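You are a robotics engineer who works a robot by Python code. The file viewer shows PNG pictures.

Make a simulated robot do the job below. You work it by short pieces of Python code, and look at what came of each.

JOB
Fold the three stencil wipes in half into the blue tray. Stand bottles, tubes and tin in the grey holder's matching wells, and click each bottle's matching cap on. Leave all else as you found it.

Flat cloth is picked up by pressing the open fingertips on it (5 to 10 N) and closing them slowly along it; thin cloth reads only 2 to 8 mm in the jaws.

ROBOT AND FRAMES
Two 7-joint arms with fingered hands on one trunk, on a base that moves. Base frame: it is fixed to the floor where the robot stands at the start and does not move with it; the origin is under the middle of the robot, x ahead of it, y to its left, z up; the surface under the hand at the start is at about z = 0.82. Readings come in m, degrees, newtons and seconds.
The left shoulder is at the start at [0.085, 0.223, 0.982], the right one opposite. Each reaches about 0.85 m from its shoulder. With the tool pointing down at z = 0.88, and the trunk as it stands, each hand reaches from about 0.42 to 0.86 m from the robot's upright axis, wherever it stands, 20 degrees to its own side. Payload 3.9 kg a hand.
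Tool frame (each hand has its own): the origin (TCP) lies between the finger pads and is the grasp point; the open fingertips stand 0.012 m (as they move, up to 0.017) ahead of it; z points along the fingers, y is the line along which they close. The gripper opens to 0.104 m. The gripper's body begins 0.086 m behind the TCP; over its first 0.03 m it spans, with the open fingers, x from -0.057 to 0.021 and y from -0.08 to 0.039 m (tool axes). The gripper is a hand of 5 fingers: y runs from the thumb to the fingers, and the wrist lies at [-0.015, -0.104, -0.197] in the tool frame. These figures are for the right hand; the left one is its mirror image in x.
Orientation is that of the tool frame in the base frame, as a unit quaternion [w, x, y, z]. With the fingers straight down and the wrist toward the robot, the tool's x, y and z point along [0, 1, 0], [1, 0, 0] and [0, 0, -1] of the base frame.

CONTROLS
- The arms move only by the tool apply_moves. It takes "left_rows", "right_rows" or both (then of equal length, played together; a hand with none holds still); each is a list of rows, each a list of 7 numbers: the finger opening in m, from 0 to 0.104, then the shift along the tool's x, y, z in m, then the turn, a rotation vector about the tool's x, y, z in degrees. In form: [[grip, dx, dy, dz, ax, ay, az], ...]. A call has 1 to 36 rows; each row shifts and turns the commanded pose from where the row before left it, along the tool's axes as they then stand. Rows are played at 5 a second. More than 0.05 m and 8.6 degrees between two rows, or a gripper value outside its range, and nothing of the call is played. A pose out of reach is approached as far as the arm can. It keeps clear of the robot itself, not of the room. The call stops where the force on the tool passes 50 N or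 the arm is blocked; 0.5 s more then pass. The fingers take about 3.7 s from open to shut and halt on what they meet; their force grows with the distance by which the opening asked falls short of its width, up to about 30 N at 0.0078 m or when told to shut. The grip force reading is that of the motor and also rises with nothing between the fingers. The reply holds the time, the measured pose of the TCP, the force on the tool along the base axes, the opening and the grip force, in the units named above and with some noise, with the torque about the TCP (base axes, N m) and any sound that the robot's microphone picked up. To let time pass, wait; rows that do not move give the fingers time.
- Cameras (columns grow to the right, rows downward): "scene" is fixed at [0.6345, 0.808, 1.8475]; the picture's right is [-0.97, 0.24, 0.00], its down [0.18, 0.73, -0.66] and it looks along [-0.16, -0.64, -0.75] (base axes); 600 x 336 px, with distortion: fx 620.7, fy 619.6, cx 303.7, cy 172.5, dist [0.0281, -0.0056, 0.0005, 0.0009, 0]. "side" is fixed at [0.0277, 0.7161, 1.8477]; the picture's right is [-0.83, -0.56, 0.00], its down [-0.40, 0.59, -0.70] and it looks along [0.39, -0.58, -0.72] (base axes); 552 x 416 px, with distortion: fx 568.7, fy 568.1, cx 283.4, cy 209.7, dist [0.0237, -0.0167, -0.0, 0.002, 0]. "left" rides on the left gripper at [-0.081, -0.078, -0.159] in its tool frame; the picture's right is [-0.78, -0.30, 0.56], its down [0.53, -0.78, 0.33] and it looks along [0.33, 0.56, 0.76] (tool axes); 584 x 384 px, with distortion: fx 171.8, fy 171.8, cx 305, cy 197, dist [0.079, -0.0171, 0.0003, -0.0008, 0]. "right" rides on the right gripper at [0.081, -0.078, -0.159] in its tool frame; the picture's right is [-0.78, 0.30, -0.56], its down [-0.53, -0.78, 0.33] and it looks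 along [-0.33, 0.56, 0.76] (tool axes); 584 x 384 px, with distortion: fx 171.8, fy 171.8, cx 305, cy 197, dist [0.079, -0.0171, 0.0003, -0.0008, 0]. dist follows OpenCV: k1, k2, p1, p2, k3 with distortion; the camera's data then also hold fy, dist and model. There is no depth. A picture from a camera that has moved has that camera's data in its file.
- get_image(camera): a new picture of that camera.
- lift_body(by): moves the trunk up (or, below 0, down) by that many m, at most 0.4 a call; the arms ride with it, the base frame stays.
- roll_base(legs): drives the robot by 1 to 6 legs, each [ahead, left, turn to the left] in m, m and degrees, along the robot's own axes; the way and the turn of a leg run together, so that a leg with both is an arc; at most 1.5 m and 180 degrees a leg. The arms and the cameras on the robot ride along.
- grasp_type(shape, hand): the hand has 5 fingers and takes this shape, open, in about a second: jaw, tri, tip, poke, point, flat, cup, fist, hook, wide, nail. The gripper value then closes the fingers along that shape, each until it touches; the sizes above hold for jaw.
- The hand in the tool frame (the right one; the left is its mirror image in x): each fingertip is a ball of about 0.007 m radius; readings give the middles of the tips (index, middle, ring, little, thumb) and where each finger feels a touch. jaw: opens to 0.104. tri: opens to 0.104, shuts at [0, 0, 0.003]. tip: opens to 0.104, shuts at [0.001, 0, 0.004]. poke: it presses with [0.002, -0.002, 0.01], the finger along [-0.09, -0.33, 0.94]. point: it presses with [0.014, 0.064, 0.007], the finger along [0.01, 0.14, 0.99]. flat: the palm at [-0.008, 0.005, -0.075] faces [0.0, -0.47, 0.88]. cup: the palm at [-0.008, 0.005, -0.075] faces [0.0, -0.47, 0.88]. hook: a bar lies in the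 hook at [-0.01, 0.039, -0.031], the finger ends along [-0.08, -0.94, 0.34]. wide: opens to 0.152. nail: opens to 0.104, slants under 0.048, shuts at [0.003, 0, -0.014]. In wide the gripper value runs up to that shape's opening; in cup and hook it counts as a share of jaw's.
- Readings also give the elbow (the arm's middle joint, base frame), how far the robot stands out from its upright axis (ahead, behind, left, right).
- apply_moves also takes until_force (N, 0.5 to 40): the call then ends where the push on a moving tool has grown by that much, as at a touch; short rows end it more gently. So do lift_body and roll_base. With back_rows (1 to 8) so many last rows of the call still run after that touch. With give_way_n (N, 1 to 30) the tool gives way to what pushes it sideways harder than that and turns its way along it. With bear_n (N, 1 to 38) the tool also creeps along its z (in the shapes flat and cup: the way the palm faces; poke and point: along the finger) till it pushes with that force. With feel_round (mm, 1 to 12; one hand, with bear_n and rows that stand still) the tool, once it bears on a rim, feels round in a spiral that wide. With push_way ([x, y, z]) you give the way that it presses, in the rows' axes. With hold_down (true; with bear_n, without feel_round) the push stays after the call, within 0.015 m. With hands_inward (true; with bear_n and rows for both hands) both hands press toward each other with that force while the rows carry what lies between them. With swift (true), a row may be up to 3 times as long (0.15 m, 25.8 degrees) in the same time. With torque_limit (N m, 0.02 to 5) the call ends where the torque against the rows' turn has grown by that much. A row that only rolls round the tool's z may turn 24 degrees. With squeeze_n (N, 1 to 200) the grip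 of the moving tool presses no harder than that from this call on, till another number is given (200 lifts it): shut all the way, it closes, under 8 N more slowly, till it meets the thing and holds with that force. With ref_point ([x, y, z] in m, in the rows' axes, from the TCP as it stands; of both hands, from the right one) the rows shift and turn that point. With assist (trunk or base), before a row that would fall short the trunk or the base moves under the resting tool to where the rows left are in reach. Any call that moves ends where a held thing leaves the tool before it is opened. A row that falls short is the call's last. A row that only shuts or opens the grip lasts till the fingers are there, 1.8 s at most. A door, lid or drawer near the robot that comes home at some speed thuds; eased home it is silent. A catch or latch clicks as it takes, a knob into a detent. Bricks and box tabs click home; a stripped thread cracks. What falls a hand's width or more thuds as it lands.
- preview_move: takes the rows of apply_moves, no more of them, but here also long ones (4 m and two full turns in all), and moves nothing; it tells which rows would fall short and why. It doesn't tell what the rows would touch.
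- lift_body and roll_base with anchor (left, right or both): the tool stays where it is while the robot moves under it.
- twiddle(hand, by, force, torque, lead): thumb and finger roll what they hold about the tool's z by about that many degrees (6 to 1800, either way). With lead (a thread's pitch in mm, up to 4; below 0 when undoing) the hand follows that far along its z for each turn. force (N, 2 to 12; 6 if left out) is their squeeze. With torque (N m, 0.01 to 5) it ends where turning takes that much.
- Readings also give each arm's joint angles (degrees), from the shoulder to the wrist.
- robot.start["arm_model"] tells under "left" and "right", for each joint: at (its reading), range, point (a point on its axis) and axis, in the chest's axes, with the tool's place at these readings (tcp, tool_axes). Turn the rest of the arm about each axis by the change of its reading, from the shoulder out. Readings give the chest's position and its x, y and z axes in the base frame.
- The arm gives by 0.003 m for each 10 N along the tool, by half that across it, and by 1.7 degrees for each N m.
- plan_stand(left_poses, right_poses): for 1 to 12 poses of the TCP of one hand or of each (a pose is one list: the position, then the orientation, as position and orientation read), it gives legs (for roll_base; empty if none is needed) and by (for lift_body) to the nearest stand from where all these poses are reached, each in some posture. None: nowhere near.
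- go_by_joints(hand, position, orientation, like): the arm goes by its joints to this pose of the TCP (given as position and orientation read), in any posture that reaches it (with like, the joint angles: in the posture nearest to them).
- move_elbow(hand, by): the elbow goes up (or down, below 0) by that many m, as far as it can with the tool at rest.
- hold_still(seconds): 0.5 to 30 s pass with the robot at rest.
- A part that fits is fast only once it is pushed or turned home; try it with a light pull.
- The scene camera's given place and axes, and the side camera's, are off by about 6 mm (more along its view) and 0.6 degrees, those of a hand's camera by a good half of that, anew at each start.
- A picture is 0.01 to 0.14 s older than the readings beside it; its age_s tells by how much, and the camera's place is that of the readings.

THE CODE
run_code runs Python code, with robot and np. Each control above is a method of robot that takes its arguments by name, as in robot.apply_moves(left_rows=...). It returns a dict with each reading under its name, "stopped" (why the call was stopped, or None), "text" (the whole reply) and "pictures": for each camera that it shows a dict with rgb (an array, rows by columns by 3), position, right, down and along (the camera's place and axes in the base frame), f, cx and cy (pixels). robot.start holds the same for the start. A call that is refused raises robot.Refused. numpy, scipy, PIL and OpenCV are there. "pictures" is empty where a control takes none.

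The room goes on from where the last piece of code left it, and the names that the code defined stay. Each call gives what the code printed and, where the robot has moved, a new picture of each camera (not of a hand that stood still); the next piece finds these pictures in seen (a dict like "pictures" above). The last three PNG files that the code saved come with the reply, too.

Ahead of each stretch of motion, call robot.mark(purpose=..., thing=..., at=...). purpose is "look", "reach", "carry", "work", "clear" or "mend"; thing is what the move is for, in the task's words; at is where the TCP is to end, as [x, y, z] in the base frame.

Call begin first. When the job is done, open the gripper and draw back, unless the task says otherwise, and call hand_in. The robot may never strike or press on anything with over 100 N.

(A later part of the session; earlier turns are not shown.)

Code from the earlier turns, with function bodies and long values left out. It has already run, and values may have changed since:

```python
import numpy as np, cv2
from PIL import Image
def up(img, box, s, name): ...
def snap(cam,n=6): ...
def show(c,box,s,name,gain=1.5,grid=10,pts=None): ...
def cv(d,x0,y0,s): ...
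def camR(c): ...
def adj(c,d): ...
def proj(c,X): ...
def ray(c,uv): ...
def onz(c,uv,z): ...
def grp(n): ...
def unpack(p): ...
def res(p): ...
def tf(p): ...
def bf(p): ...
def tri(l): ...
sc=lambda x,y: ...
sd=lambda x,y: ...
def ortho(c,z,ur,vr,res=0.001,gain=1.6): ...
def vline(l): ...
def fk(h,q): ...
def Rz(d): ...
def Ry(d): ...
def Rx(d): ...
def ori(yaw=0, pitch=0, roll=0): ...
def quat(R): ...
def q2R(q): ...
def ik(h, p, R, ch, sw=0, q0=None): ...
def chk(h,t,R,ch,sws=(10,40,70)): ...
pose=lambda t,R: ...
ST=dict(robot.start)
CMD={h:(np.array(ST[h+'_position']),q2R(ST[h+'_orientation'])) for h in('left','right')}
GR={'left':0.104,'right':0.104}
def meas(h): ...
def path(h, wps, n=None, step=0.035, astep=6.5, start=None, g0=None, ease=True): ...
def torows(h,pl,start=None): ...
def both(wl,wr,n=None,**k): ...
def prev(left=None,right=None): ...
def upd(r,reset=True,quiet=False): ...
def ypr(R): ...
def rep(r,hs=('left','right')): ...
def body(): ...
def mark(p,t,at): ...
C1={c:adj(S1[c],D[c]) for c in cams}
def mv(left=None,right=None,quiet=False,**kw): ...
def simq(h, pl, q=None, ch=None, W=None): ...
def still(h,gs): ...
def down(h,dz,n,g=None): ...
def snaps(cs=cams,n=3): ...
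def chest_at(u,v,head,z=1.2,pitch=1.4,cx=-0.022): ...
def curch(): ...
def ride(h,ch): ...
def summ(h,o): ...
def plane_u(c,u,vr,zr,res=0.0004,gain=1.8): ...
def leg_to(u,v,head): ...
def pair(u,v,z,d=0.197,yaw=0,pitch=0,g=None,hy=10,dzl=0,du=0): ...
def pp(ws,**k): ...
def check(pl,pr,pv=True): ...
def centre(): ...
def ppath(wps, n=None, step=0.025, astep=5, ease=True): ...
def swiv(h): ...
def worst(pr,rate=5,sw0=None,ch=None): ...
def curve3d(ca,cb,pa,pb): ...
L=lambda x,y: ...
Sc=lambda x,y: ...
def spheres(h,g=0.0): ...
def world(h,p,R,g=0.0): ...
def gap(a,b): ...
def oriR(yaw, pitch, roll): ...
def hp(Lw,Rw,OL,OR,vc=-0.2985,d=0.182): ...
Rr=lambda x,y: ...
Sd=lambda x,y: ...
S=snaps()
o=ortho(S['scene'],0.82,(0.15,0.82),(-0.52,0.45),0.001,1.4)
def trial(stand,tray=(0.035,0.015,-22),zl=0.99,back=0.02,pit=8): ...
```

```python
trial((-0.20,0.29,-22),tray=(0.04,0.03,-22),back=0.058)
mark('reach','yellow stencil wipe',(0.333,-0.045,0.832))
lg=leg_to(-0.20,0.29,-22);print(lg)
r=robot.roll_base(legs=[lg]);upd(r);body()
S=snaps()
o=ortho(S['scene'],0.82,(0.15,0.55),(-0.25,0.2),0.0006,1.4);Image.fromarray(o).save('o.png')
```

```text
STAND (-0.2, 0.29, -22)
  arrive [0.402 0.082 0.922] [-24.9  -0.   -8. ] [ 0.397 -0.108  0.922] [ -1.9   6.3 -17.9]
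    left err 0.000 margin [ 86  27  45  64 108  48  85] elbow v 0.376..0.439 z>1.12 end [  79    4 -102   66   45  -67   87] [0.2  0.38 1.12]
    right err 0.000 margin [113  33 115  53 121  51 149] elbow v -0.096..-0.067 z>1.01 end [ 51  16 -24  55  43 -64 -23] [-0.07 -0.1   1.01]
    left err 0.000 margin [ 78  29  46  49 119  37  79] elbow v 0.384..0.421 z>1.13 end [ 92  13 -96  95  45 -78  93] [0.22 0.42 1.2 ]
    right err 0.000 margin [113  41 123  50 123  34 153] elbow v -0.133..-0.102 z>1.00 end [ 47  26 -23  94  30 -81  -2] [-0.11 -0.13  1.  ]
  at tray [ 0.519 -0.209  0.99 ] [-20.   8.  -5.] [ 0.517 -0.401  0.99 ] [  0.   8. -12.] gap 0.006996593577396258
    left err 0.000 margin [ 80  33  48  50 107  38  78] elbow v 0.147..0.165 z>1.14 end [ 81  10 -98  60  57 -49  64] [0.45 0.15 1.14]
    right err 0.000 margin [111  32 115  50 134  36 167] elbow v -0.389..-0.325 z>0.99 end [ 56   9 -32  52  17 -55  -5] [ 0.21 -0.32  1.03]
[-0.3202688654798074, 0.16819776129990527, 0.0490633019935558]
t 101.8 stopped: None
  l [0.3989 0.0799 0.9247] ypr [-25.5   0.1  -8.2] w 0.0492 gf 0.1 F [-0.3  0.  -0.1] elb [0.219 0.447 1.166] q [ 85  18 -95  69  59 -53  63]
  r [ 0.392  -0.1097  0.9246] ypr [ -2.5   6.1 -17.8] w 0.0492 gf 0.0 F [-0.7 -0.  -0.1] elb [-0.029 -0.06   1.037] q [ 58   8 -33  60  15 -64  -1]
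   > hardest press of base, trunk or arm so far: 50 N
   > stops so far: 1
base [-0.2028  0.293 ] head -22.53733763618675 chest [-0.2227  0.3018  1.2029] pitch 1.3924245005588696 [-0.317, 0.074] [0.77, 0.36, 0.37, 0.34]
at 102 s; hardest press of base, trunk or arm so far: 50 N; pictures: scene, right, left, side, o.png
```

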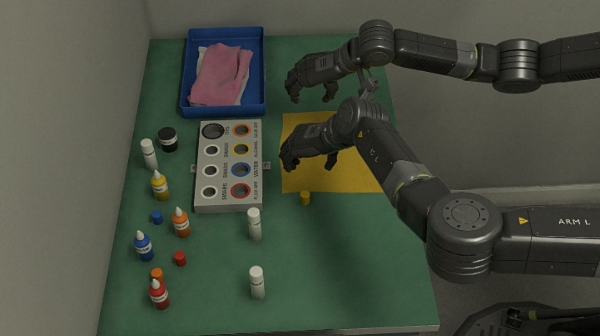

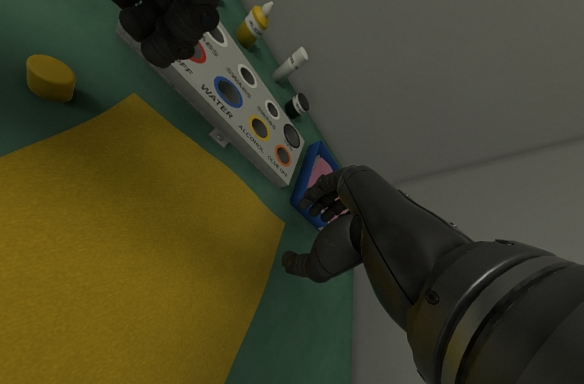

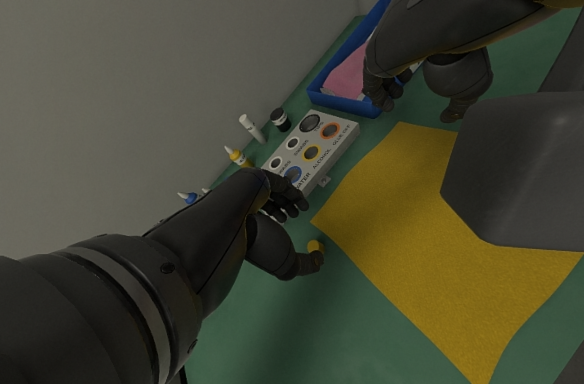

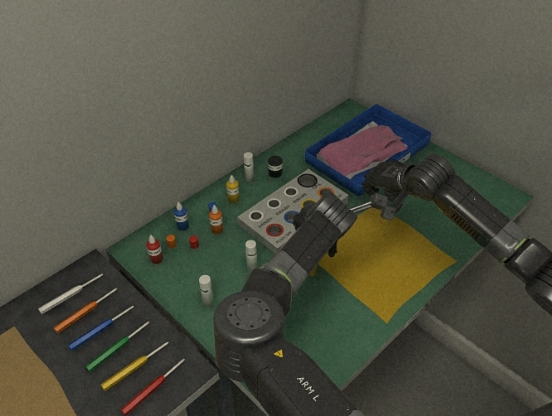

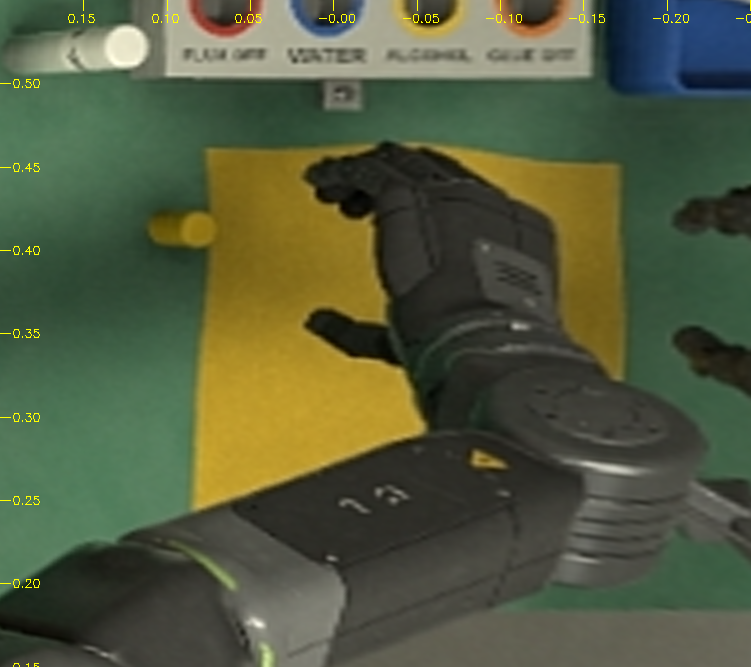

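```python
OBJ={'bR':((0.6906,0.3289),0.0145,0.906),'bB':((0.7304,0.2228),0.0145,0.906),'bO':((0.6627,0.1702),0.0145,0.906),'bY':((0.7136,0.0736),0.0145,0.906),
'T1':((0.5127,0.3211),0.0115,0.9045),'T2':((0.5174,0.1888),0.0115,0.9045),'T3':((0.7424,-0.0072),0.0115,0.9045),'tin':((0.7115,-0.072),0.0205,0.8657),
'cB':((0.7159,0.1384),0.0105,0.8459),'cO':((0.7016,0.2772),0.0105,0.8459),'cR':((0.6621,0.2407),0.0105,0.8459),'cY':((0.4141,0.101),0.0105,0.8459)}
def clr(h,pl,skip=()):
    out={}
    for P_,R_,g in pl:
        A,ra=world(h,P_,R_,g);A=np.array([tf(a) for a in A])
        for k,(c,r_,zt) in OBJ.items():
            if k in skip: continue
            dr=np.linalg.norm(A[:,:2]-np.array(c),axis=1)-r_;dz=A[:,2]-zt
            d=np.where((dr>0)&(dz>0),np.hypot(dr,dz),np.maximum(dr,dz))-ra
            out[k]=min(out.get(k,9),d.min())
    return {k:round(float(v),4) for k,v in sorted(out.items(),key=lambda x:x[1])[:4]}
pl,pr=both([((0.345,0.056,0.875),ori(-14,0,-1),0.048),((0.337,0.053,0.839),ori(-12,0,0),0.048)],[((0.336,-0.139,0.875),ori(7,0.5,-2),0.048),((0.328,-0.143,0.839),ori(8,0,0),0.048)],n=6)
check(pl,pr);print(clr('left',pl+[(pl[-1][0]-[0,0,0.008],pl[-1][1],0.048)]),min(gap(a,b) for a,b in zip(pl,pr)))
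```

```text
    left err 0.000 margin [ 85  27  45  63 108  48  85] elbow v 0.375..0.437 z>1.13 end [  79    4 -102   65   45  -66   87] [0.19 0.38 1.13]
    right err 0.000 margin [113  33 115  50 121  49 147] elbow v -0.092..-0.069 z>1.02 end [ 52  15 -24  52  43 -63 -25] [-0.06 -0.09  1.02]
    cams 0.043  sep 0.190..0.196  rows 6
PREVIEW every row is in reach
left fingertips at the last pose, as now bent (base frame): [[0.368, -0.032, 0.835], [0.374, -0.016, 0.836], [0.381, 0.0, 0.839], [0.389, 0.013, 0.851], [0.31, 0.0, 0.836]]
right fingertips at the last pose, as now bent (base frame): [[0.326, -0.2, 0.835], [0.325, -0.217, 0.835], [0.325, -0.234, 0.839], [0.326, -0.249, 0.852], [0.26, -0.203, 0.836]]
{'cY': 0.0171, 'T2': 0.1018, 'bO': 0.2092, 'T1': 0.2135} -0.0031377750102590043
at 102 s; hardest press of base, trunk or arm so far: 50 N; pictures: scene, side
```

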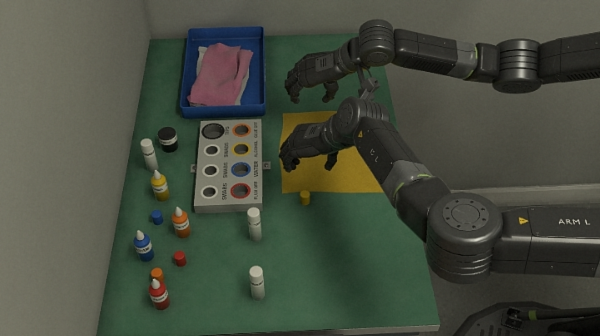

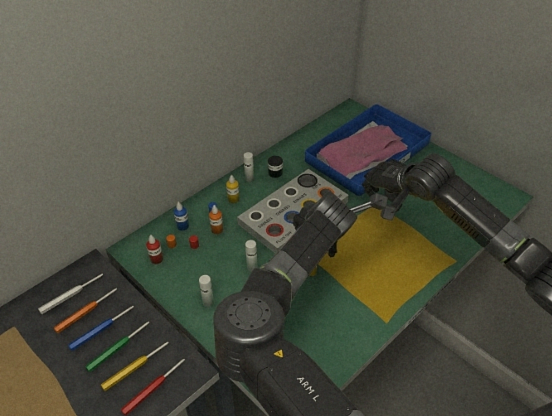

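```python
def camd(a,b): return np.linalg.norm(a[0]+a[1]@np.array([-.088,-.086,-.168])-b[0]-b[1]@np.array([.088,-.086,-.168]))
print('now',camd(CMD['left'],CMD['right']),gap(CMD['left'],CMD['right']))
print([(round(camd(a,b),3),round(gap(a,b),3)) for a,b in zip(pl,pr)])
pl,pr=both([((0.350,0.060,0.875),ori(-17,0,-2),0.048),((0.337,0.053,0.839),ori(-12,0,0),0.048)],[((0.336,-0.140,0.875),ori(8,0.5,-3),0.048),((0.328,-0.143,0.839),ori(10,0,0),0.048)],n=6)
print([(round(camd(a,b),3),round(gap(a,b),3)) for a,b in zip(pl,pr)],clr('left',pl))
```

```text
now 0.06446989653020535 0.018469896530205296
[(np.float64(0.056), np.float64(0.01)), (np.float64(0.047), np.float64(0.001)), (np.float64(0.043), np.float64(-0.003)), (np.float64(0.048), np.float64(0.002)), (np.float64(0.051), np.float64(0.005)), (np.float64(0.053), np.float64(0.007))]
[(np.float64(0.057), np.float64(0.011)), (np.float64(0.053), np.float64(0.007)), (np.float64(0.053), np.float64(0.007)), (np.float64(0.058), np.float64(0.012)), (np.float64(0.057), np.float64(0.011)), (np.float64(0.056), np.float64(0.01))] {'cY': 0.0176, 'T2': 0.0992, 'bO': 0.2067, 'T1': 0.2111}
at 102 s; hardest press of base, trunk or arm so far: 50 N; pictures: none, as the robot has not moved
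```

```python
mark('reach','yellow stencil wipe',(0.337,0.053,0.832))
mv(pl,pr)
r=mv(still('left',[0.048]*6),still('right',[0.048]*6),bear_n=9,squeeze_n=12)
```

```text
t 104.2 stopped: None
  l [0.3375 0.0534 0.8391] ypr [-12.   -0.1   0.1] w 0.0492 gf 0.1 F [ 0.  -0.2 -0.2] elb [0.194 0.378 1.127] q [  79    5 -102   66   45  -67   87]
  r [ 0.3274 -0.1437  0.8392] ypr [10.   0.2  0. ] w 0.0485 gf 0.2 F [-0.4  0.1 -0.2] elb [-0.066 -0.091  1.017] q [ 52  16 -24  52  44 -64 -27]
   > left joints allow a turn about the tool's z of: [50.0, -50.0]
   > right joints allow a turn about the tool's z of: [100.0, -20.0]
   > hardest press of base, trunk or arm so far: 50 N
   > stops so far: 1
t 106.0 stopped: None
  l [0.3371 0.053  0.8321] ypr [-12.    0.2  -0.1] w 0.0474 gf 0.0 F [-0.4  0.8 11.7] elb [0.191 0.376 1.121] q [  78    4 -102   64   44  -66   87]
  r [ 0.328  -0.1435  0.8326] ypr [ 9.8  0.2 -0.2] w 0.0488 gf 0.1 F [-2.  -0.2  9.6] elb [-0.063 -0.088  1.018] q [ 53  15 -24  49  44 -62 -28]
   > left_mean force: [0.04, 0.59, 6.43]
   > left_touch: [-, -, -, -, [-0.0028, -0.0364, 0.0106]]
   > right_mean force: [-1.3, -0.06, 5.85]
   > left joints allow a turn about the tool's z of: [50.0, -50.0]
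   > right joints allow a turn about the tool's z of: [100.0, -20.0]
   > hardest press of base, trunk or arm so far: 50 N
   > stops so far: 1
at 106 s; hardest press of base, trunk or arm so far: 50 N; pictures: scene, right, left, side
```

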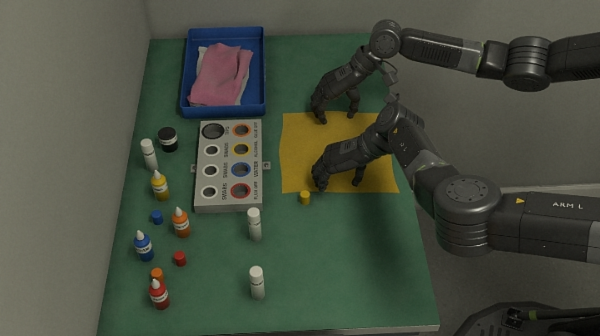

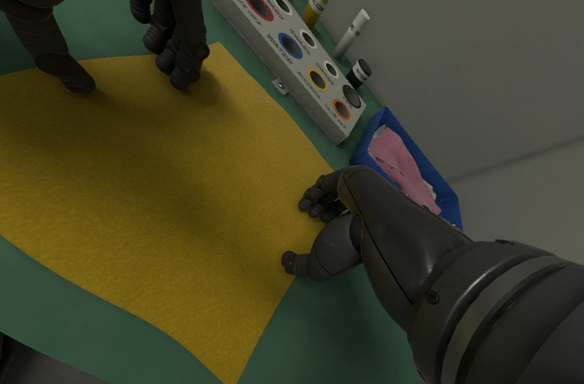

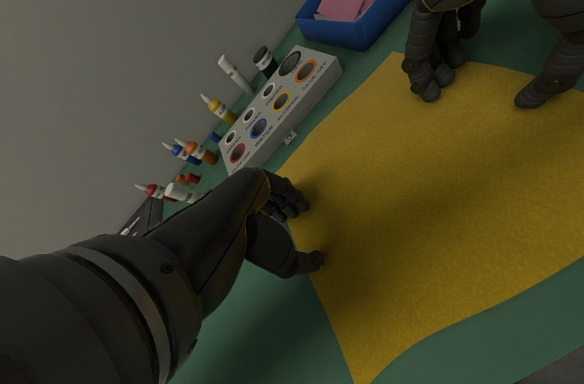

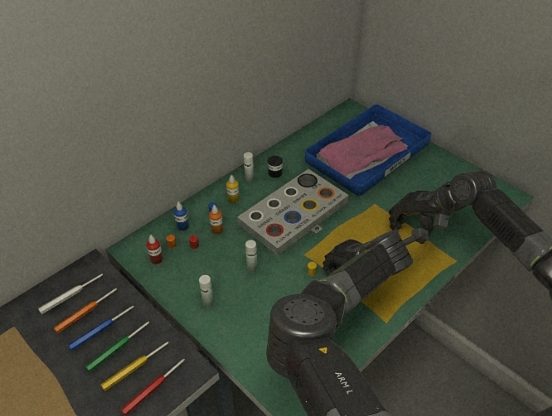

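```python
mark('work','yellow stencil wipe',(0.337,0.053,0.832))
r=mv(still('left',[0,0]),still('right',[0,0]),bear_n=8,squeeze_n=12)
```

```text
t 110.1 stopped: None
  l [0.3372 0.0524 0.8312] ypr [-12.2   0.1  -0.3] w 0.0041 gf 12.4 F [-0.3 -0.6  6.1] elb [0.191 0.376 1.12 ] q [  77    4 -101   64   44  -66   87]
  r [ 0.3304 -0.1427  0.8323] ypr [10.   0.7 -0.2] w 0.0015 gf 12.3 F [1.2 1.  8.5] elb [-0.063 -0.088  1.017] q [ 52  15 -24  49  44 -62 -28]
   > left_mean force: [-0.82, -0.4, 6.13]
   > left_touch: [-, -, -, -, [-0.0024, -0.0048, 0.0112]]
   > right_mean force: [1.43, 0.63, 8.27]
   > left joints allow a turn about the tool's z of: [50.0, -50.0]
   > right joints allow a turn about the tool's z of: [100.0, -20.0]
   > hardest press of base, trunk or arm so far: 50 N
   > stops so far: 1
at 110 s; hardest press of base, trunk or arm so far: 50 N; pictures: scene, right, left, side
```

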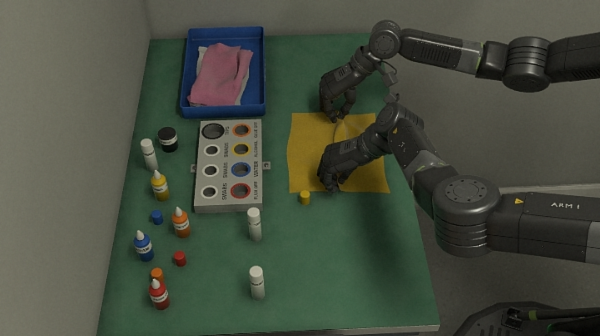

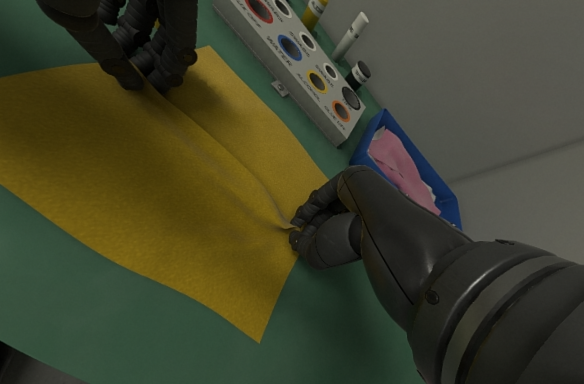

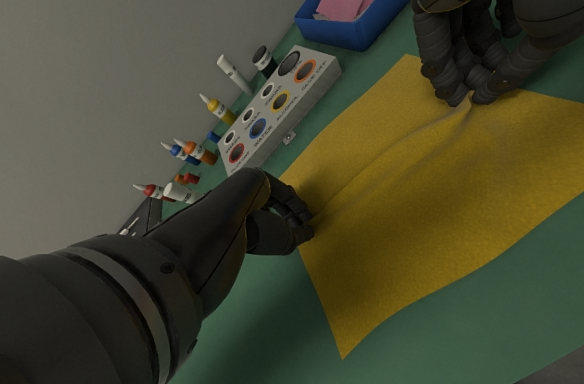

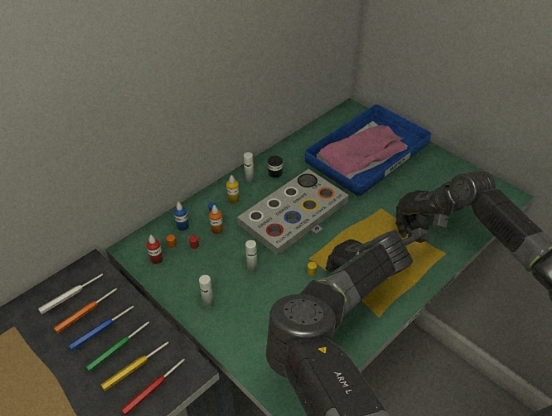

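```python
S=snaps()
print(ST['left_fingertips'],ST['right_fingertips'])
show(S['left'],(400,20,560,130),6,'a.png',gain=2.2)
show(S['right'],(70,20,230,130),6,'b.png',gain=2.2)
o=np.hstack([ortho(S[k],0.821,(0.18,0.50),(-0.22,0.14),0.0007,1.8) for k in ['left','right']]);Image.fromarray(o).save('o.png')
```

```text
[[-0.0053, 0.0135, 0.0027], [0.0102, 0.0121, 0.0022], [0.0283, 0.009, -0.0003], [0.0419, 0.0104, -0.0116], [0.0, -0.0019, 0.0014]] [[0.0073, 0.0045, 0.0031], [-0.0106, -0.0012, 0.0044], [-0.0288, 0.0005, 0.0009], [-0.0427, 0.0006, -0.012], [0.0016, -0.0109, 0.0028]]
at 110 s; hardest press of base, trunk or arm so far: 50 N; pictures: a.png, b.png, o.png
```

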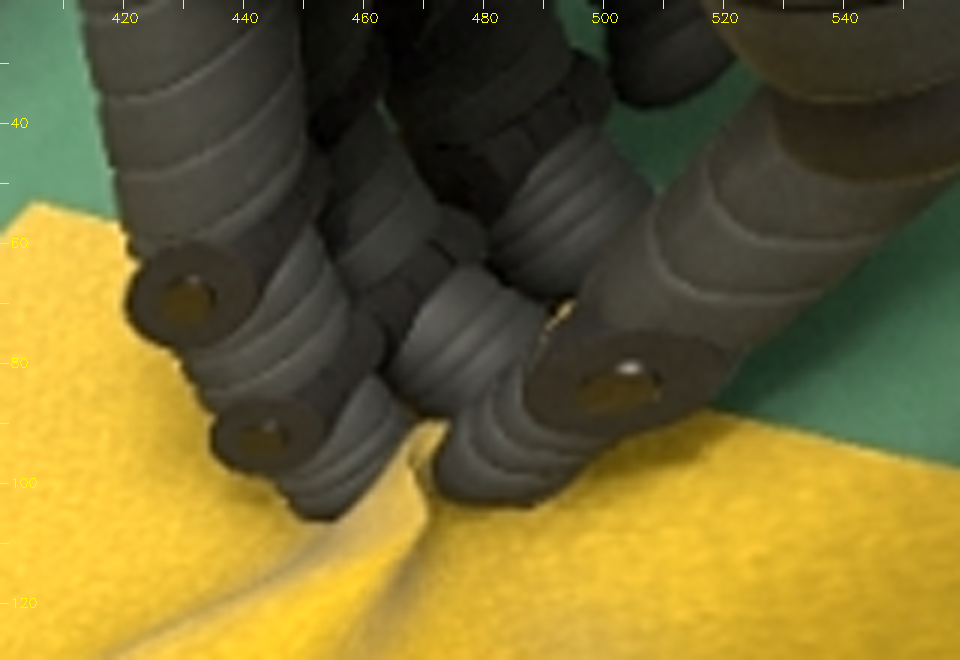

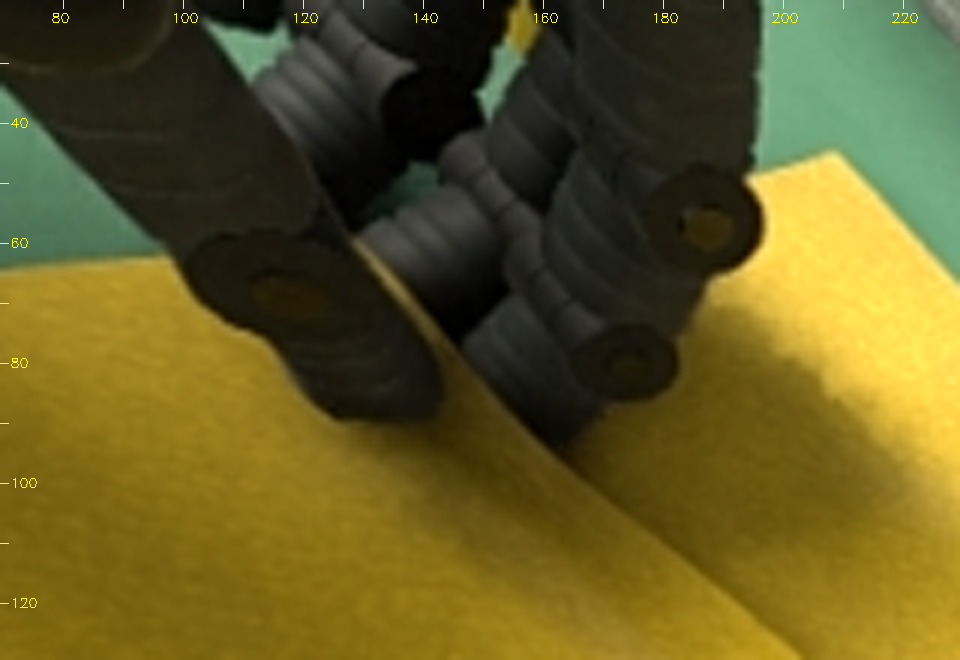

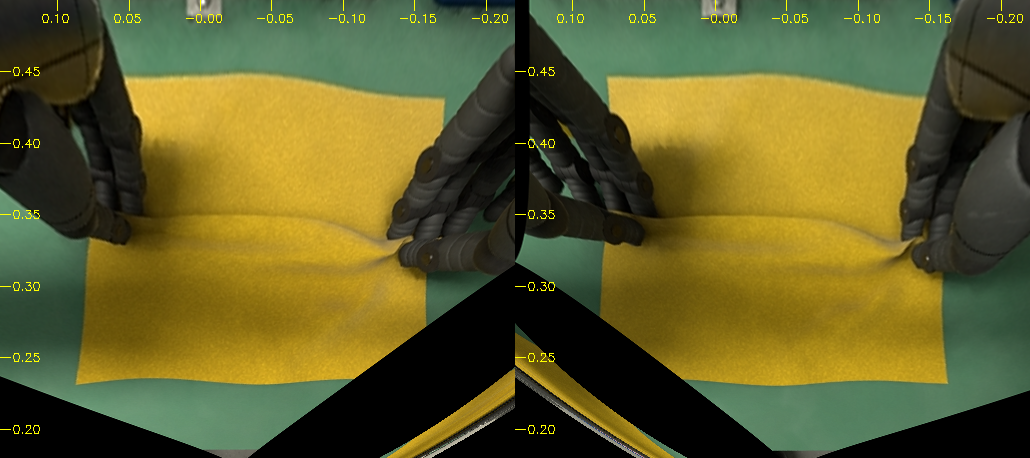

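```python
mark('work','yellow stencil wipe',(0.28,0.051,0.99))
pl,pr=both([((0.336,0.052,0.866),ori(-12.5,0.5,-0.3),0)],[((0.330,-0.1425,0.866),ori(9.5,1,-0.6),0)],n=4)
r=mv(pl,pr)
print(ST['left_fingertips'],ST['right_fingertips'])
```

```text
t 111.4 stopped: None
  l [0.3354 0.0526 0.8614] ypr [-12.    0.3   0.1] w 0.0041 gf 11.7 F [-0.2 -1.4 -0.4] elb [0.198 0.382 1.135] q [  80    6 -100   68   45  -70   87]
  r [ 0.3274 -0.1435  0.8589] ypr [ 9.3  0.6 -0.6] w 0.0 gf 12.2 F [-0.7  1.6  0.2] elb [-0.068 -0.094  1.018] q [ 52  16 -24  56  43 -66 -24]
   > left joints allow a turn about the tool's z of: [100.0, -50.0]
   > right joints allow a turn about the tool's z of: [100.0, -30.0]
   > hardest press of base, trunk or arm so far: 50 N
   > stops so far: 1
[[-0.0053, 0.0135, 0.0027], [0.0104, 0.012, 0.0037], [0.0283, 0.009, -0.0003], [0.0419, 0.0104, -0.0116], [-0.0002, -0.0001, 0.0019]] [[0.0062, 0.0035, 0.0039], [-0.0106, -0.0012, 0.0044], [-0.0288, 0.0005, 0.0009], [-0.0427, 0.0006, -0.012], [0.001, -0.0103, 0.0017]]
at 111 s; hardest press of base, trunk or arm so far: 50 N; pictures: scene, right, left, side
```

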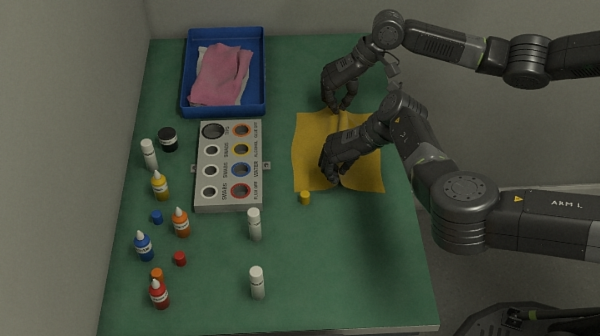

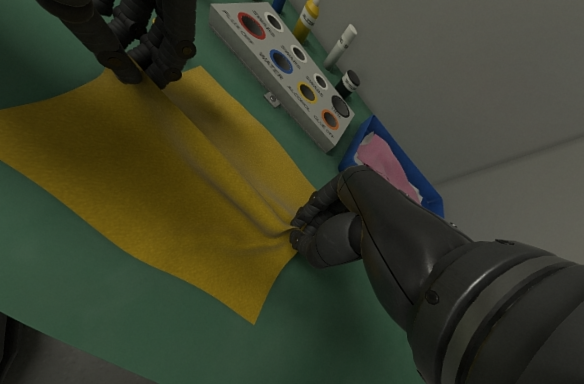

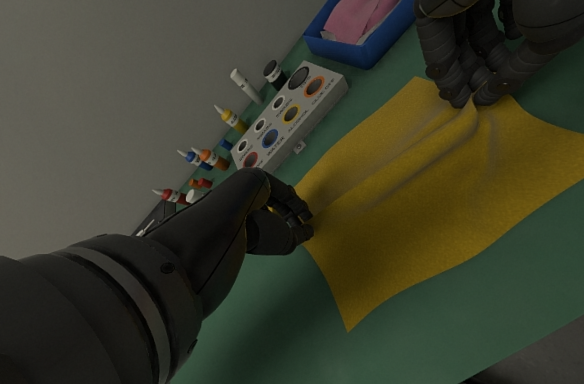

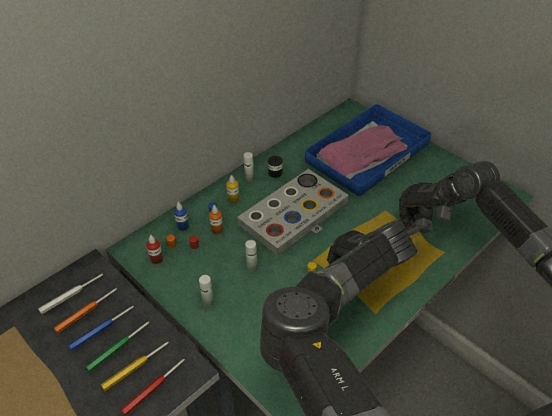

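```python
pl,pr=both([((0.328,0.051,0.935),ori(-17,2,-3),0),((0.280,0.050,0.992),ori(-21,5,-6),0)],[((0.323,-0.1425,0.935),ori(5,4,-7),0),((0.278,-0.142,0.992),ori(0,8,-13),0)],n=8)
check(pl,pr);print([round(gap(a,b),3) for a,b in zip(pl,pr)])
if min(gap(a,b) for a,b in zip(pl,pr))>0.004:
    r=mv(pl,pr)
    S=snaps()
    show(S['scene'],(260,40,440,220),5,'a.png',gain=1.6)
    show(S['side'],(280,150,480,330),5,'b.png',gain=1.8)
```

```text
left err 0.000 margin [ 80  30  48  51 116  39  83] elbow v 0.387..0.426 z>1.14 end [ 90  14 -93  93  47 -76  89] [0.22 0.43 1.2 ]
    right err 0.000 margin [114  40 122  52 122  34 150] elbow v -0.127..-0.098 z>1.01 end [ 48  24 -24  92  29 -81  -3] [-0.11 -0.13  1.01]
    cams 0.053  sep 0.192..0.196  rows 8
PREVIEW every row is in reach
left fingertips at the last pose, as now bent (base frame): [[0.292, -0.018, 0.986], [0.301, -0.003, 0.983], [0.305, 0.014, 0.985], [0.314, 0.026, 0.996], [0.283, -0.007, 0.986]]
right fingertips at the last pose, as now bent (base frame): [[0.251, -0.189, 0.987], [0.243, -0.205, 0.991], [0.24, -0.221, 0.997], [0.237, -0.232, 1.013], [0.236, -0.192, 0.989]]
[np.float64(0.009), np.float64(0.008), np.float64(0.007), np.float64(0.007), np.float64(0.007), np.float64(0.008), np.float64(0.009), np.float64(0.011)]
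t 116.5 stopped: None
  l [0.2797 0.0496 0.9876] ypr [-20.9   4.6  -5.8] w 0.0041 gf 11.4 F [ 0.1 -0.1 -0.5] elb [0.218 0.426 1.197] q [ 90  14 -94  93  48 -76  89]
  r [ 0.2786 -0.1425  0.9924] ypr [  0.4   8.  -13. ] w 0.0 gf 12.0 F [-0.6  0.3  0.2] elb [-0.109 -0.127  1.011] q [ 48  25 -24  92  30 -81  -3]
   > left joints allow a turn about the tool's z of: [140.0, -100.0]
   > right joints allow a turn about the tool's z of: [160.0, -100.0]
   > hardest press of base, trunk or arm so far: 50 N
   > stops so far: 1
at 117 s; hardest press of base, trunk or arm so far: 50 N; pictures: scene, right, left, side, a.png, b.png
```

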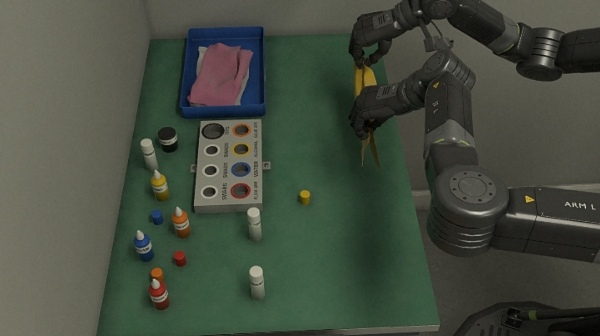

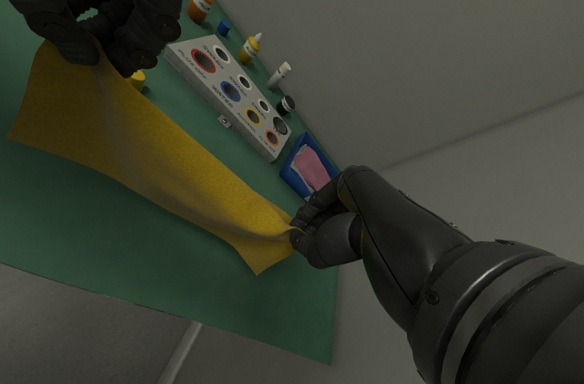

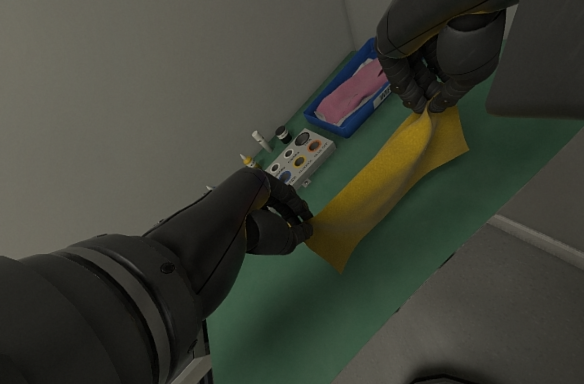

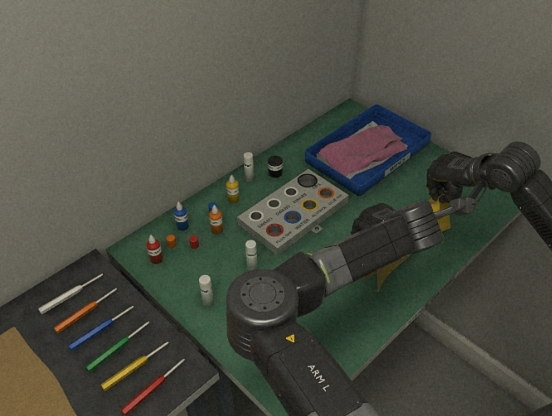

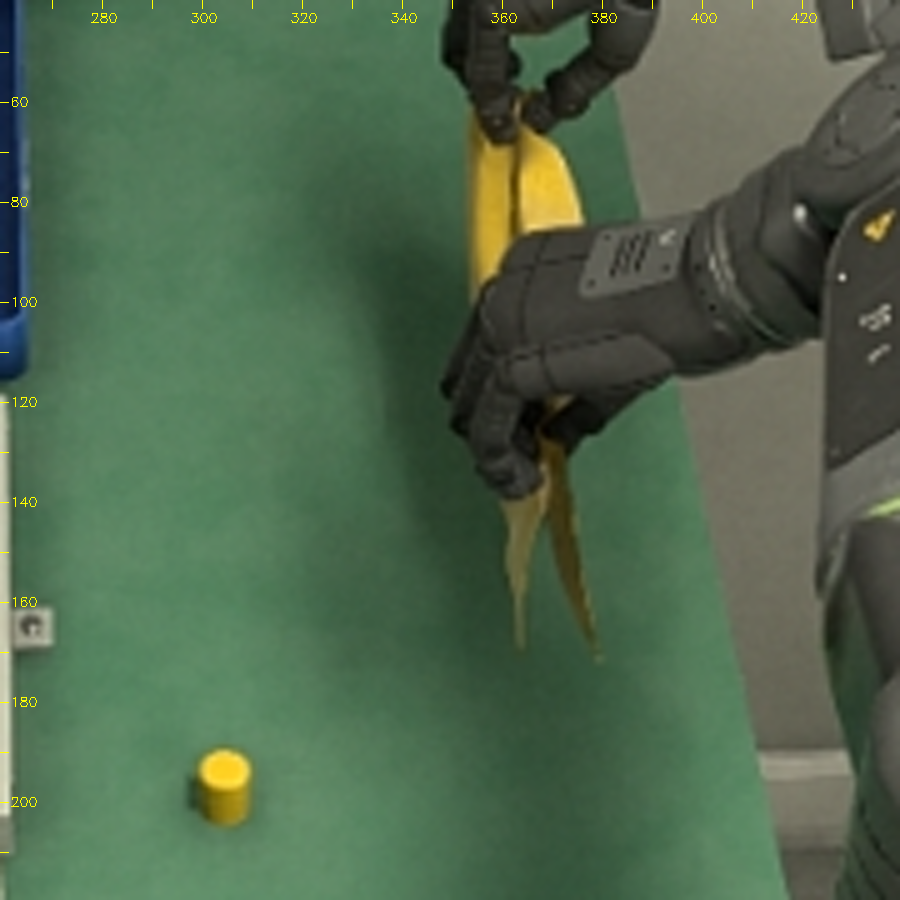

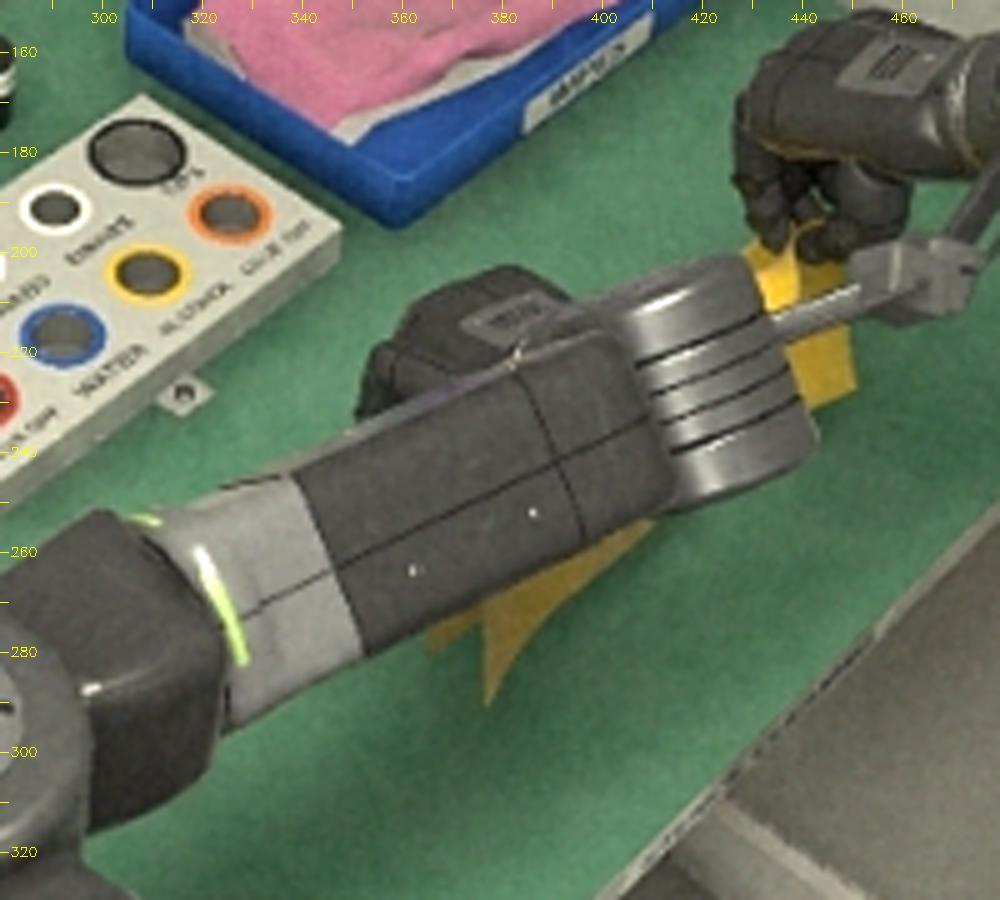

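```python
print('NL',tri([(S['scene'],(379,172)),(S['side'],(377,291)),(S['right'],(7,137)),(S['left'],(340,273))]))
print('FL',tri([(S['scene'],(363.3,170)),(S['side'],(365.3,280))]))
print('NR',tri([(S['left'],(470,150)),(S['right'],(257,275)),(S['side'],(450.5,227))]))
```

```text
NL [0.2654 0.0206 0.8721]
FL [0.2974 0.0112 0.8761]
NR [ 0.2062 -0.2204  0.8886]
at 117 s; hardest press of base, trunk or arm so far: 50 N; pictures: none, as the robot has not moved
```

```python
mark('carry','yellow stencil wipe',(0.52,-0.209,0.99))
lg=leg_to(0.037,0.035,-22.5);print(lg)
r=robot.roll_base(legs=[lg]);upd(r);body()
S=snaps()
show(S['scene'],(170,0,330,130),6,'a.png',gain=1.6)
show(S['side'],(290,70,450,210),6,'b.png',gain=1.8)
```

```text
[0.32035012050661577, -0.14654576543368827, 0.02118926460092041]
t 119.8 stopped: None
  l [ 0.5229 -0.2134  0.9875] ypr [-20.9   4.6  -5.8] w 0.0041 gf 11.6 F [ 0.2  0.  -0.4] elb [0.461 0.162 1.197] q [ 90  14 -94  93  48 -76  89]
  r [ 0.5221 -0.4053  0.9928] ypr [  0.5   8.  -13. ] w 0.0 gf 11.7 F [-0.4  0.6  0.2] elb [ 0.135 -0.39   1.011] q [ 48  25 -24  92  30 -81  -3]
   > hardest press of base, trunk or arm so far: 50 N
   > stops so far: 1
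base [0.0409 0.0291] head -22.53733763618675 chest [0.0194 0.0377 1.203 ] pitch 1.3293813572652826 [-0.317, 0.074] [0.65, 0.36, 0.34, 0.43]
at 120 s; hardest press of base, trunk or arm so far: 50 N; pictures: scene, right, left, side, a.png, b.png
```

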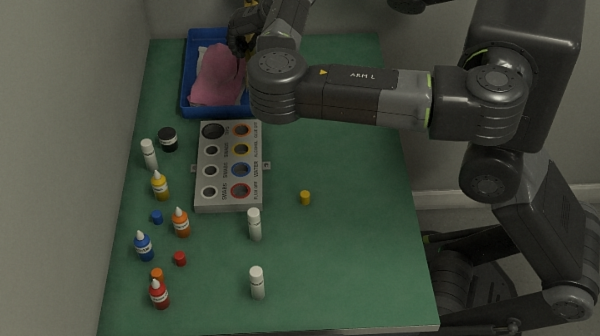

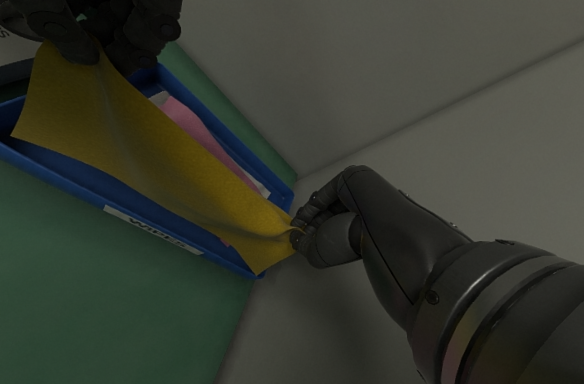

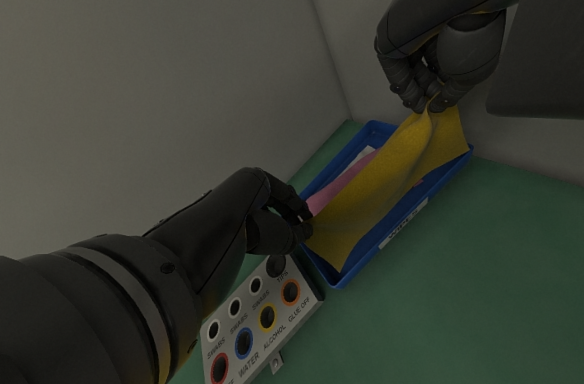

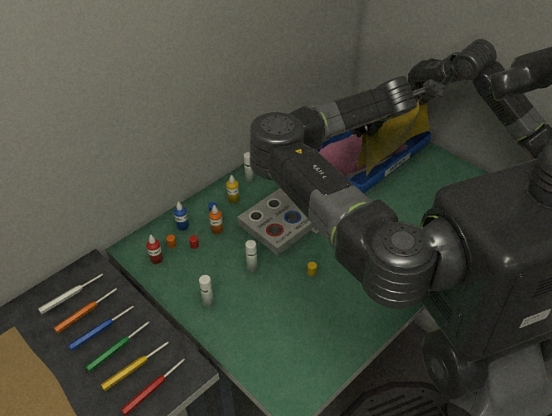

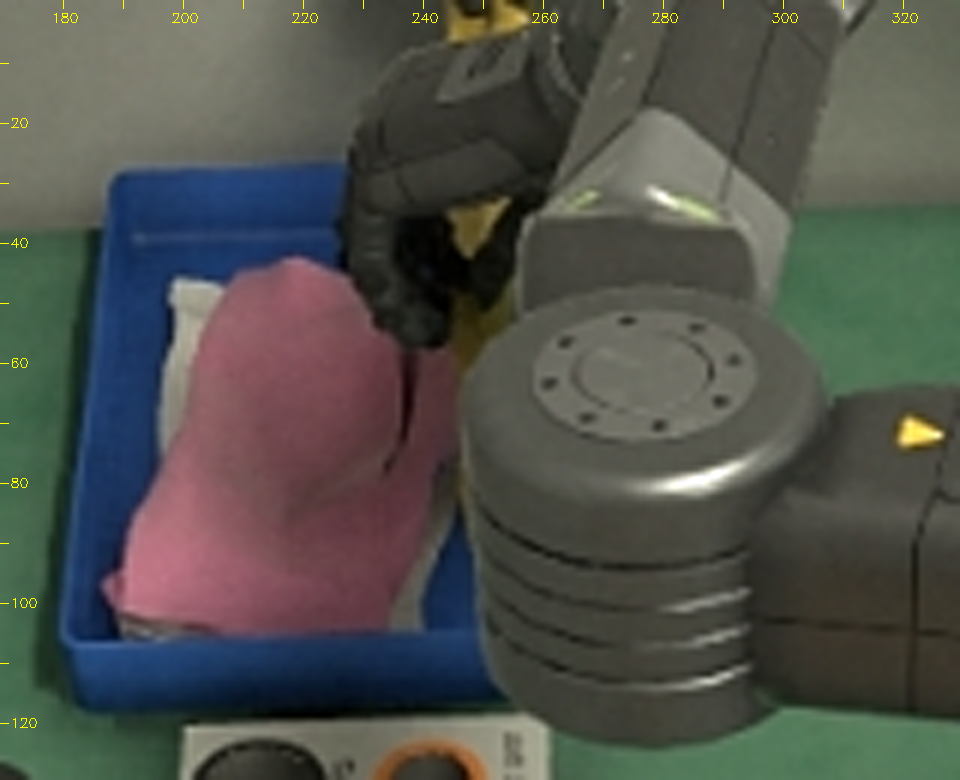

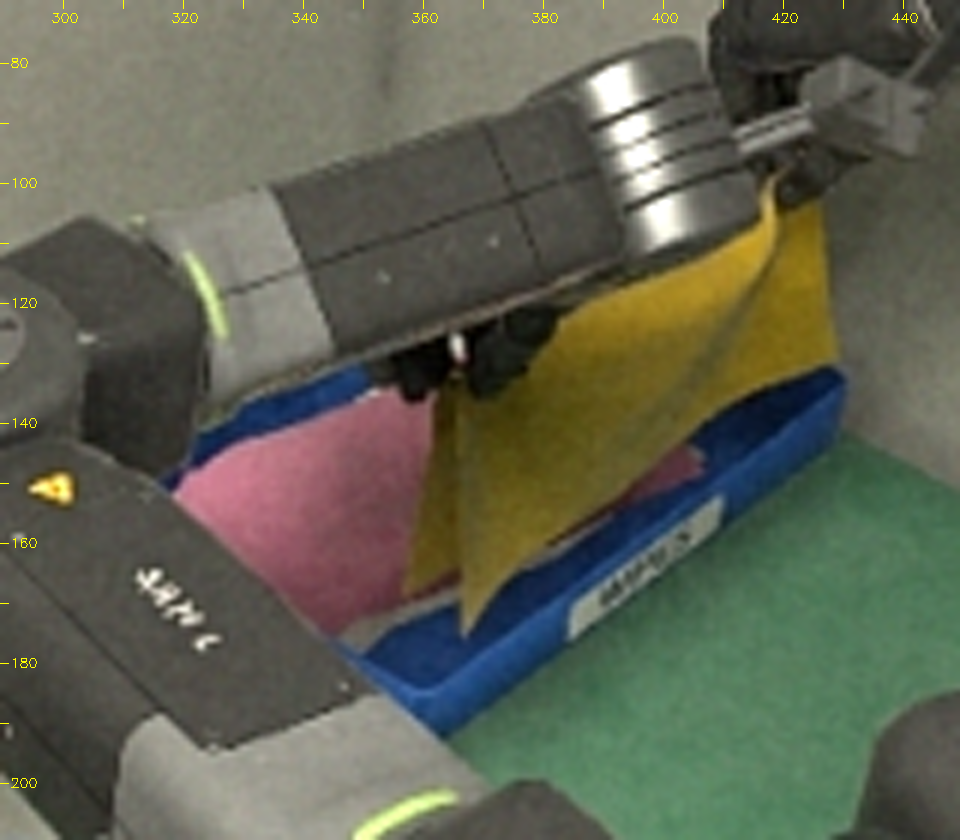

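```python
pl,pr=both([((0.538,-0.210,0.972),ori(-21,4,-6),0),((0.545,-0.209,0.940),ori(-22,3,-6.5),0),((0.580,-0.209,0.912),ori(-23,2,-7),0),((0.630,-0.209,0.885),ori(-24,1,-7.5),0)],
           [((0.541,-0.402,0.972),ori(0,7.5,-14),0),((0.546,-0.401,0.940),ori(0,7,-15),0),((0.580,-0.401,0.912),ori(-1,6.5,-16),0),((0.625,-0.401,0.885),ori(-1.5,6,-17),0)],n=11)
check(pl,pr);print([round(gap(a,b),3) for a,b in zip(pl,pr)]);print(worst(pr,3))
```

```text
left err 0.000 margin [ 80  35  50  53 111  41  84] elbow v 0.152..0.168 z>1.14 end [ 81  12 -96  64  53 -52  68] [0.45 0.15 1.14]
    right err 0.000 margin [113  33 115  53 135  36 166] elbow v -0.387..-0.332 z>1.00 end [ 55  10 -32  55  18 -57  -6] [ 0.2  -0.33  1.03]
    cams 0.053  sep 0.192..0.193  rows 11
PREVIEW every row is in reach
left fingertips at the last pose, as now bent (base frame): [[0.584, -0.341, 0.883], [0.594, -0.326, 0.879], [0.599, -0.31, 0.881], [0.61, -0.298, 0.891], [0.578, -0.329, 0.884]]
right fingertips at the last pose, as now bent (base frame): [[0.54, -0.511, 0.879], [0.532, -0.526, 0.884], [0.529, -0.541, 0.893], [0.526, -0.552, 0.909], [0.525, -0.513, 0.881]]
[np.float64(0.007), np.float64(0.007), np.float64(0.007), np.float64(0.009), np.float64(0.01), np.float64(0.011), np.float64(0.012), np.float64(0.013), np.float64(0.014), np.float64(0.015), np.float64(0.016)]
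    worst elbow v, wrist v, J4, J6, err [(-0.396, -0.377, 90, -78, 0.0), (-0.4, -0.374, 88, -75, 0.0), (-0.403, -0.372, 86, -73, 0.0), (-0.406, -0.37, 85, -70, 0.0), (-0.408, -0.367, 83, -67, 0.0), (-0.406, -0.364, 78, -63, 0.0), (-0.402, -0.362, 73, -60, 0.0), (-0.398, -0.361, 68, -57, 0.0), (-0.393, -0.36, 63, -54, 0.0), (-0.389, -0.359, 59, -51, 0.0), (-0.383, -0.358, 55, -49, 0.0)]
-0.408
at 120 s; hardest press of base, trunk or arm so far: 50 N; pictures: scene, side
```

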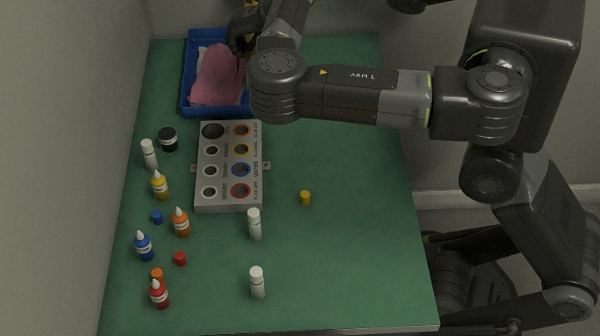

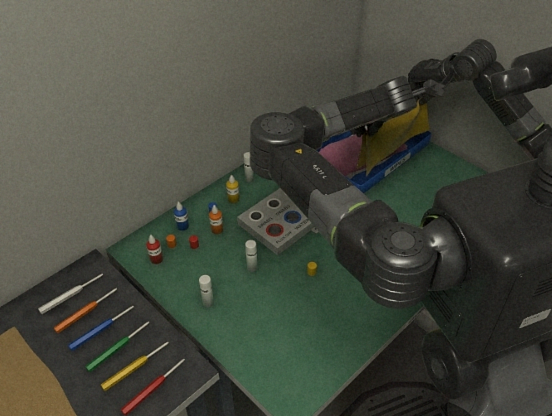

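```python
mark('work','yellow stencil wipe',(0.65,-0.209,0.875))
r=mv(pl,pr)
S=snaps()
o=np.hstack([ortho(S[k],0.836,(0.47,0.72),(-0.50,-0.13),0.0007,2.4) for k in ['left','right']]);Image.fromarray(o).save('o.png')
show(S['side'],(290,70,450,210),6,'b.png',gain=1.8)
```

```text
t 122.7 stopped: None
  l [ 0.6298 -0.2087  0.8845] ypr [-23.9   1.   -7.5] w 0.0041 gf 12.2 F [-0.4 -0.3 -0.3] elb [0.453 0.156 1.14 ] q [ 80  12 -95  64  51 -53  68]
  r [ 0.6248 -0.4004  0.8846] ypr [ -1.5   6.  -17. ] w 0.0 gf 12.0 F [-0.7  0.5 -0.3] elb [ 0.201 -0.331  1.024] q [ 55  10 -32  57  18 -58  -5]
   > left joints allow a turn about the tool's z of: [70.0, -60.0]
   > right joints allow a turn about the tool's z of: [80.0, -40.0]
   > hardest press of base, trunk or arm so far: 50 N
   > stops so far: 1
at 123 s; hardest press of base, trunk or arm so far: 50 N; pictures: scene, right, left, side, o.png, b.png
```

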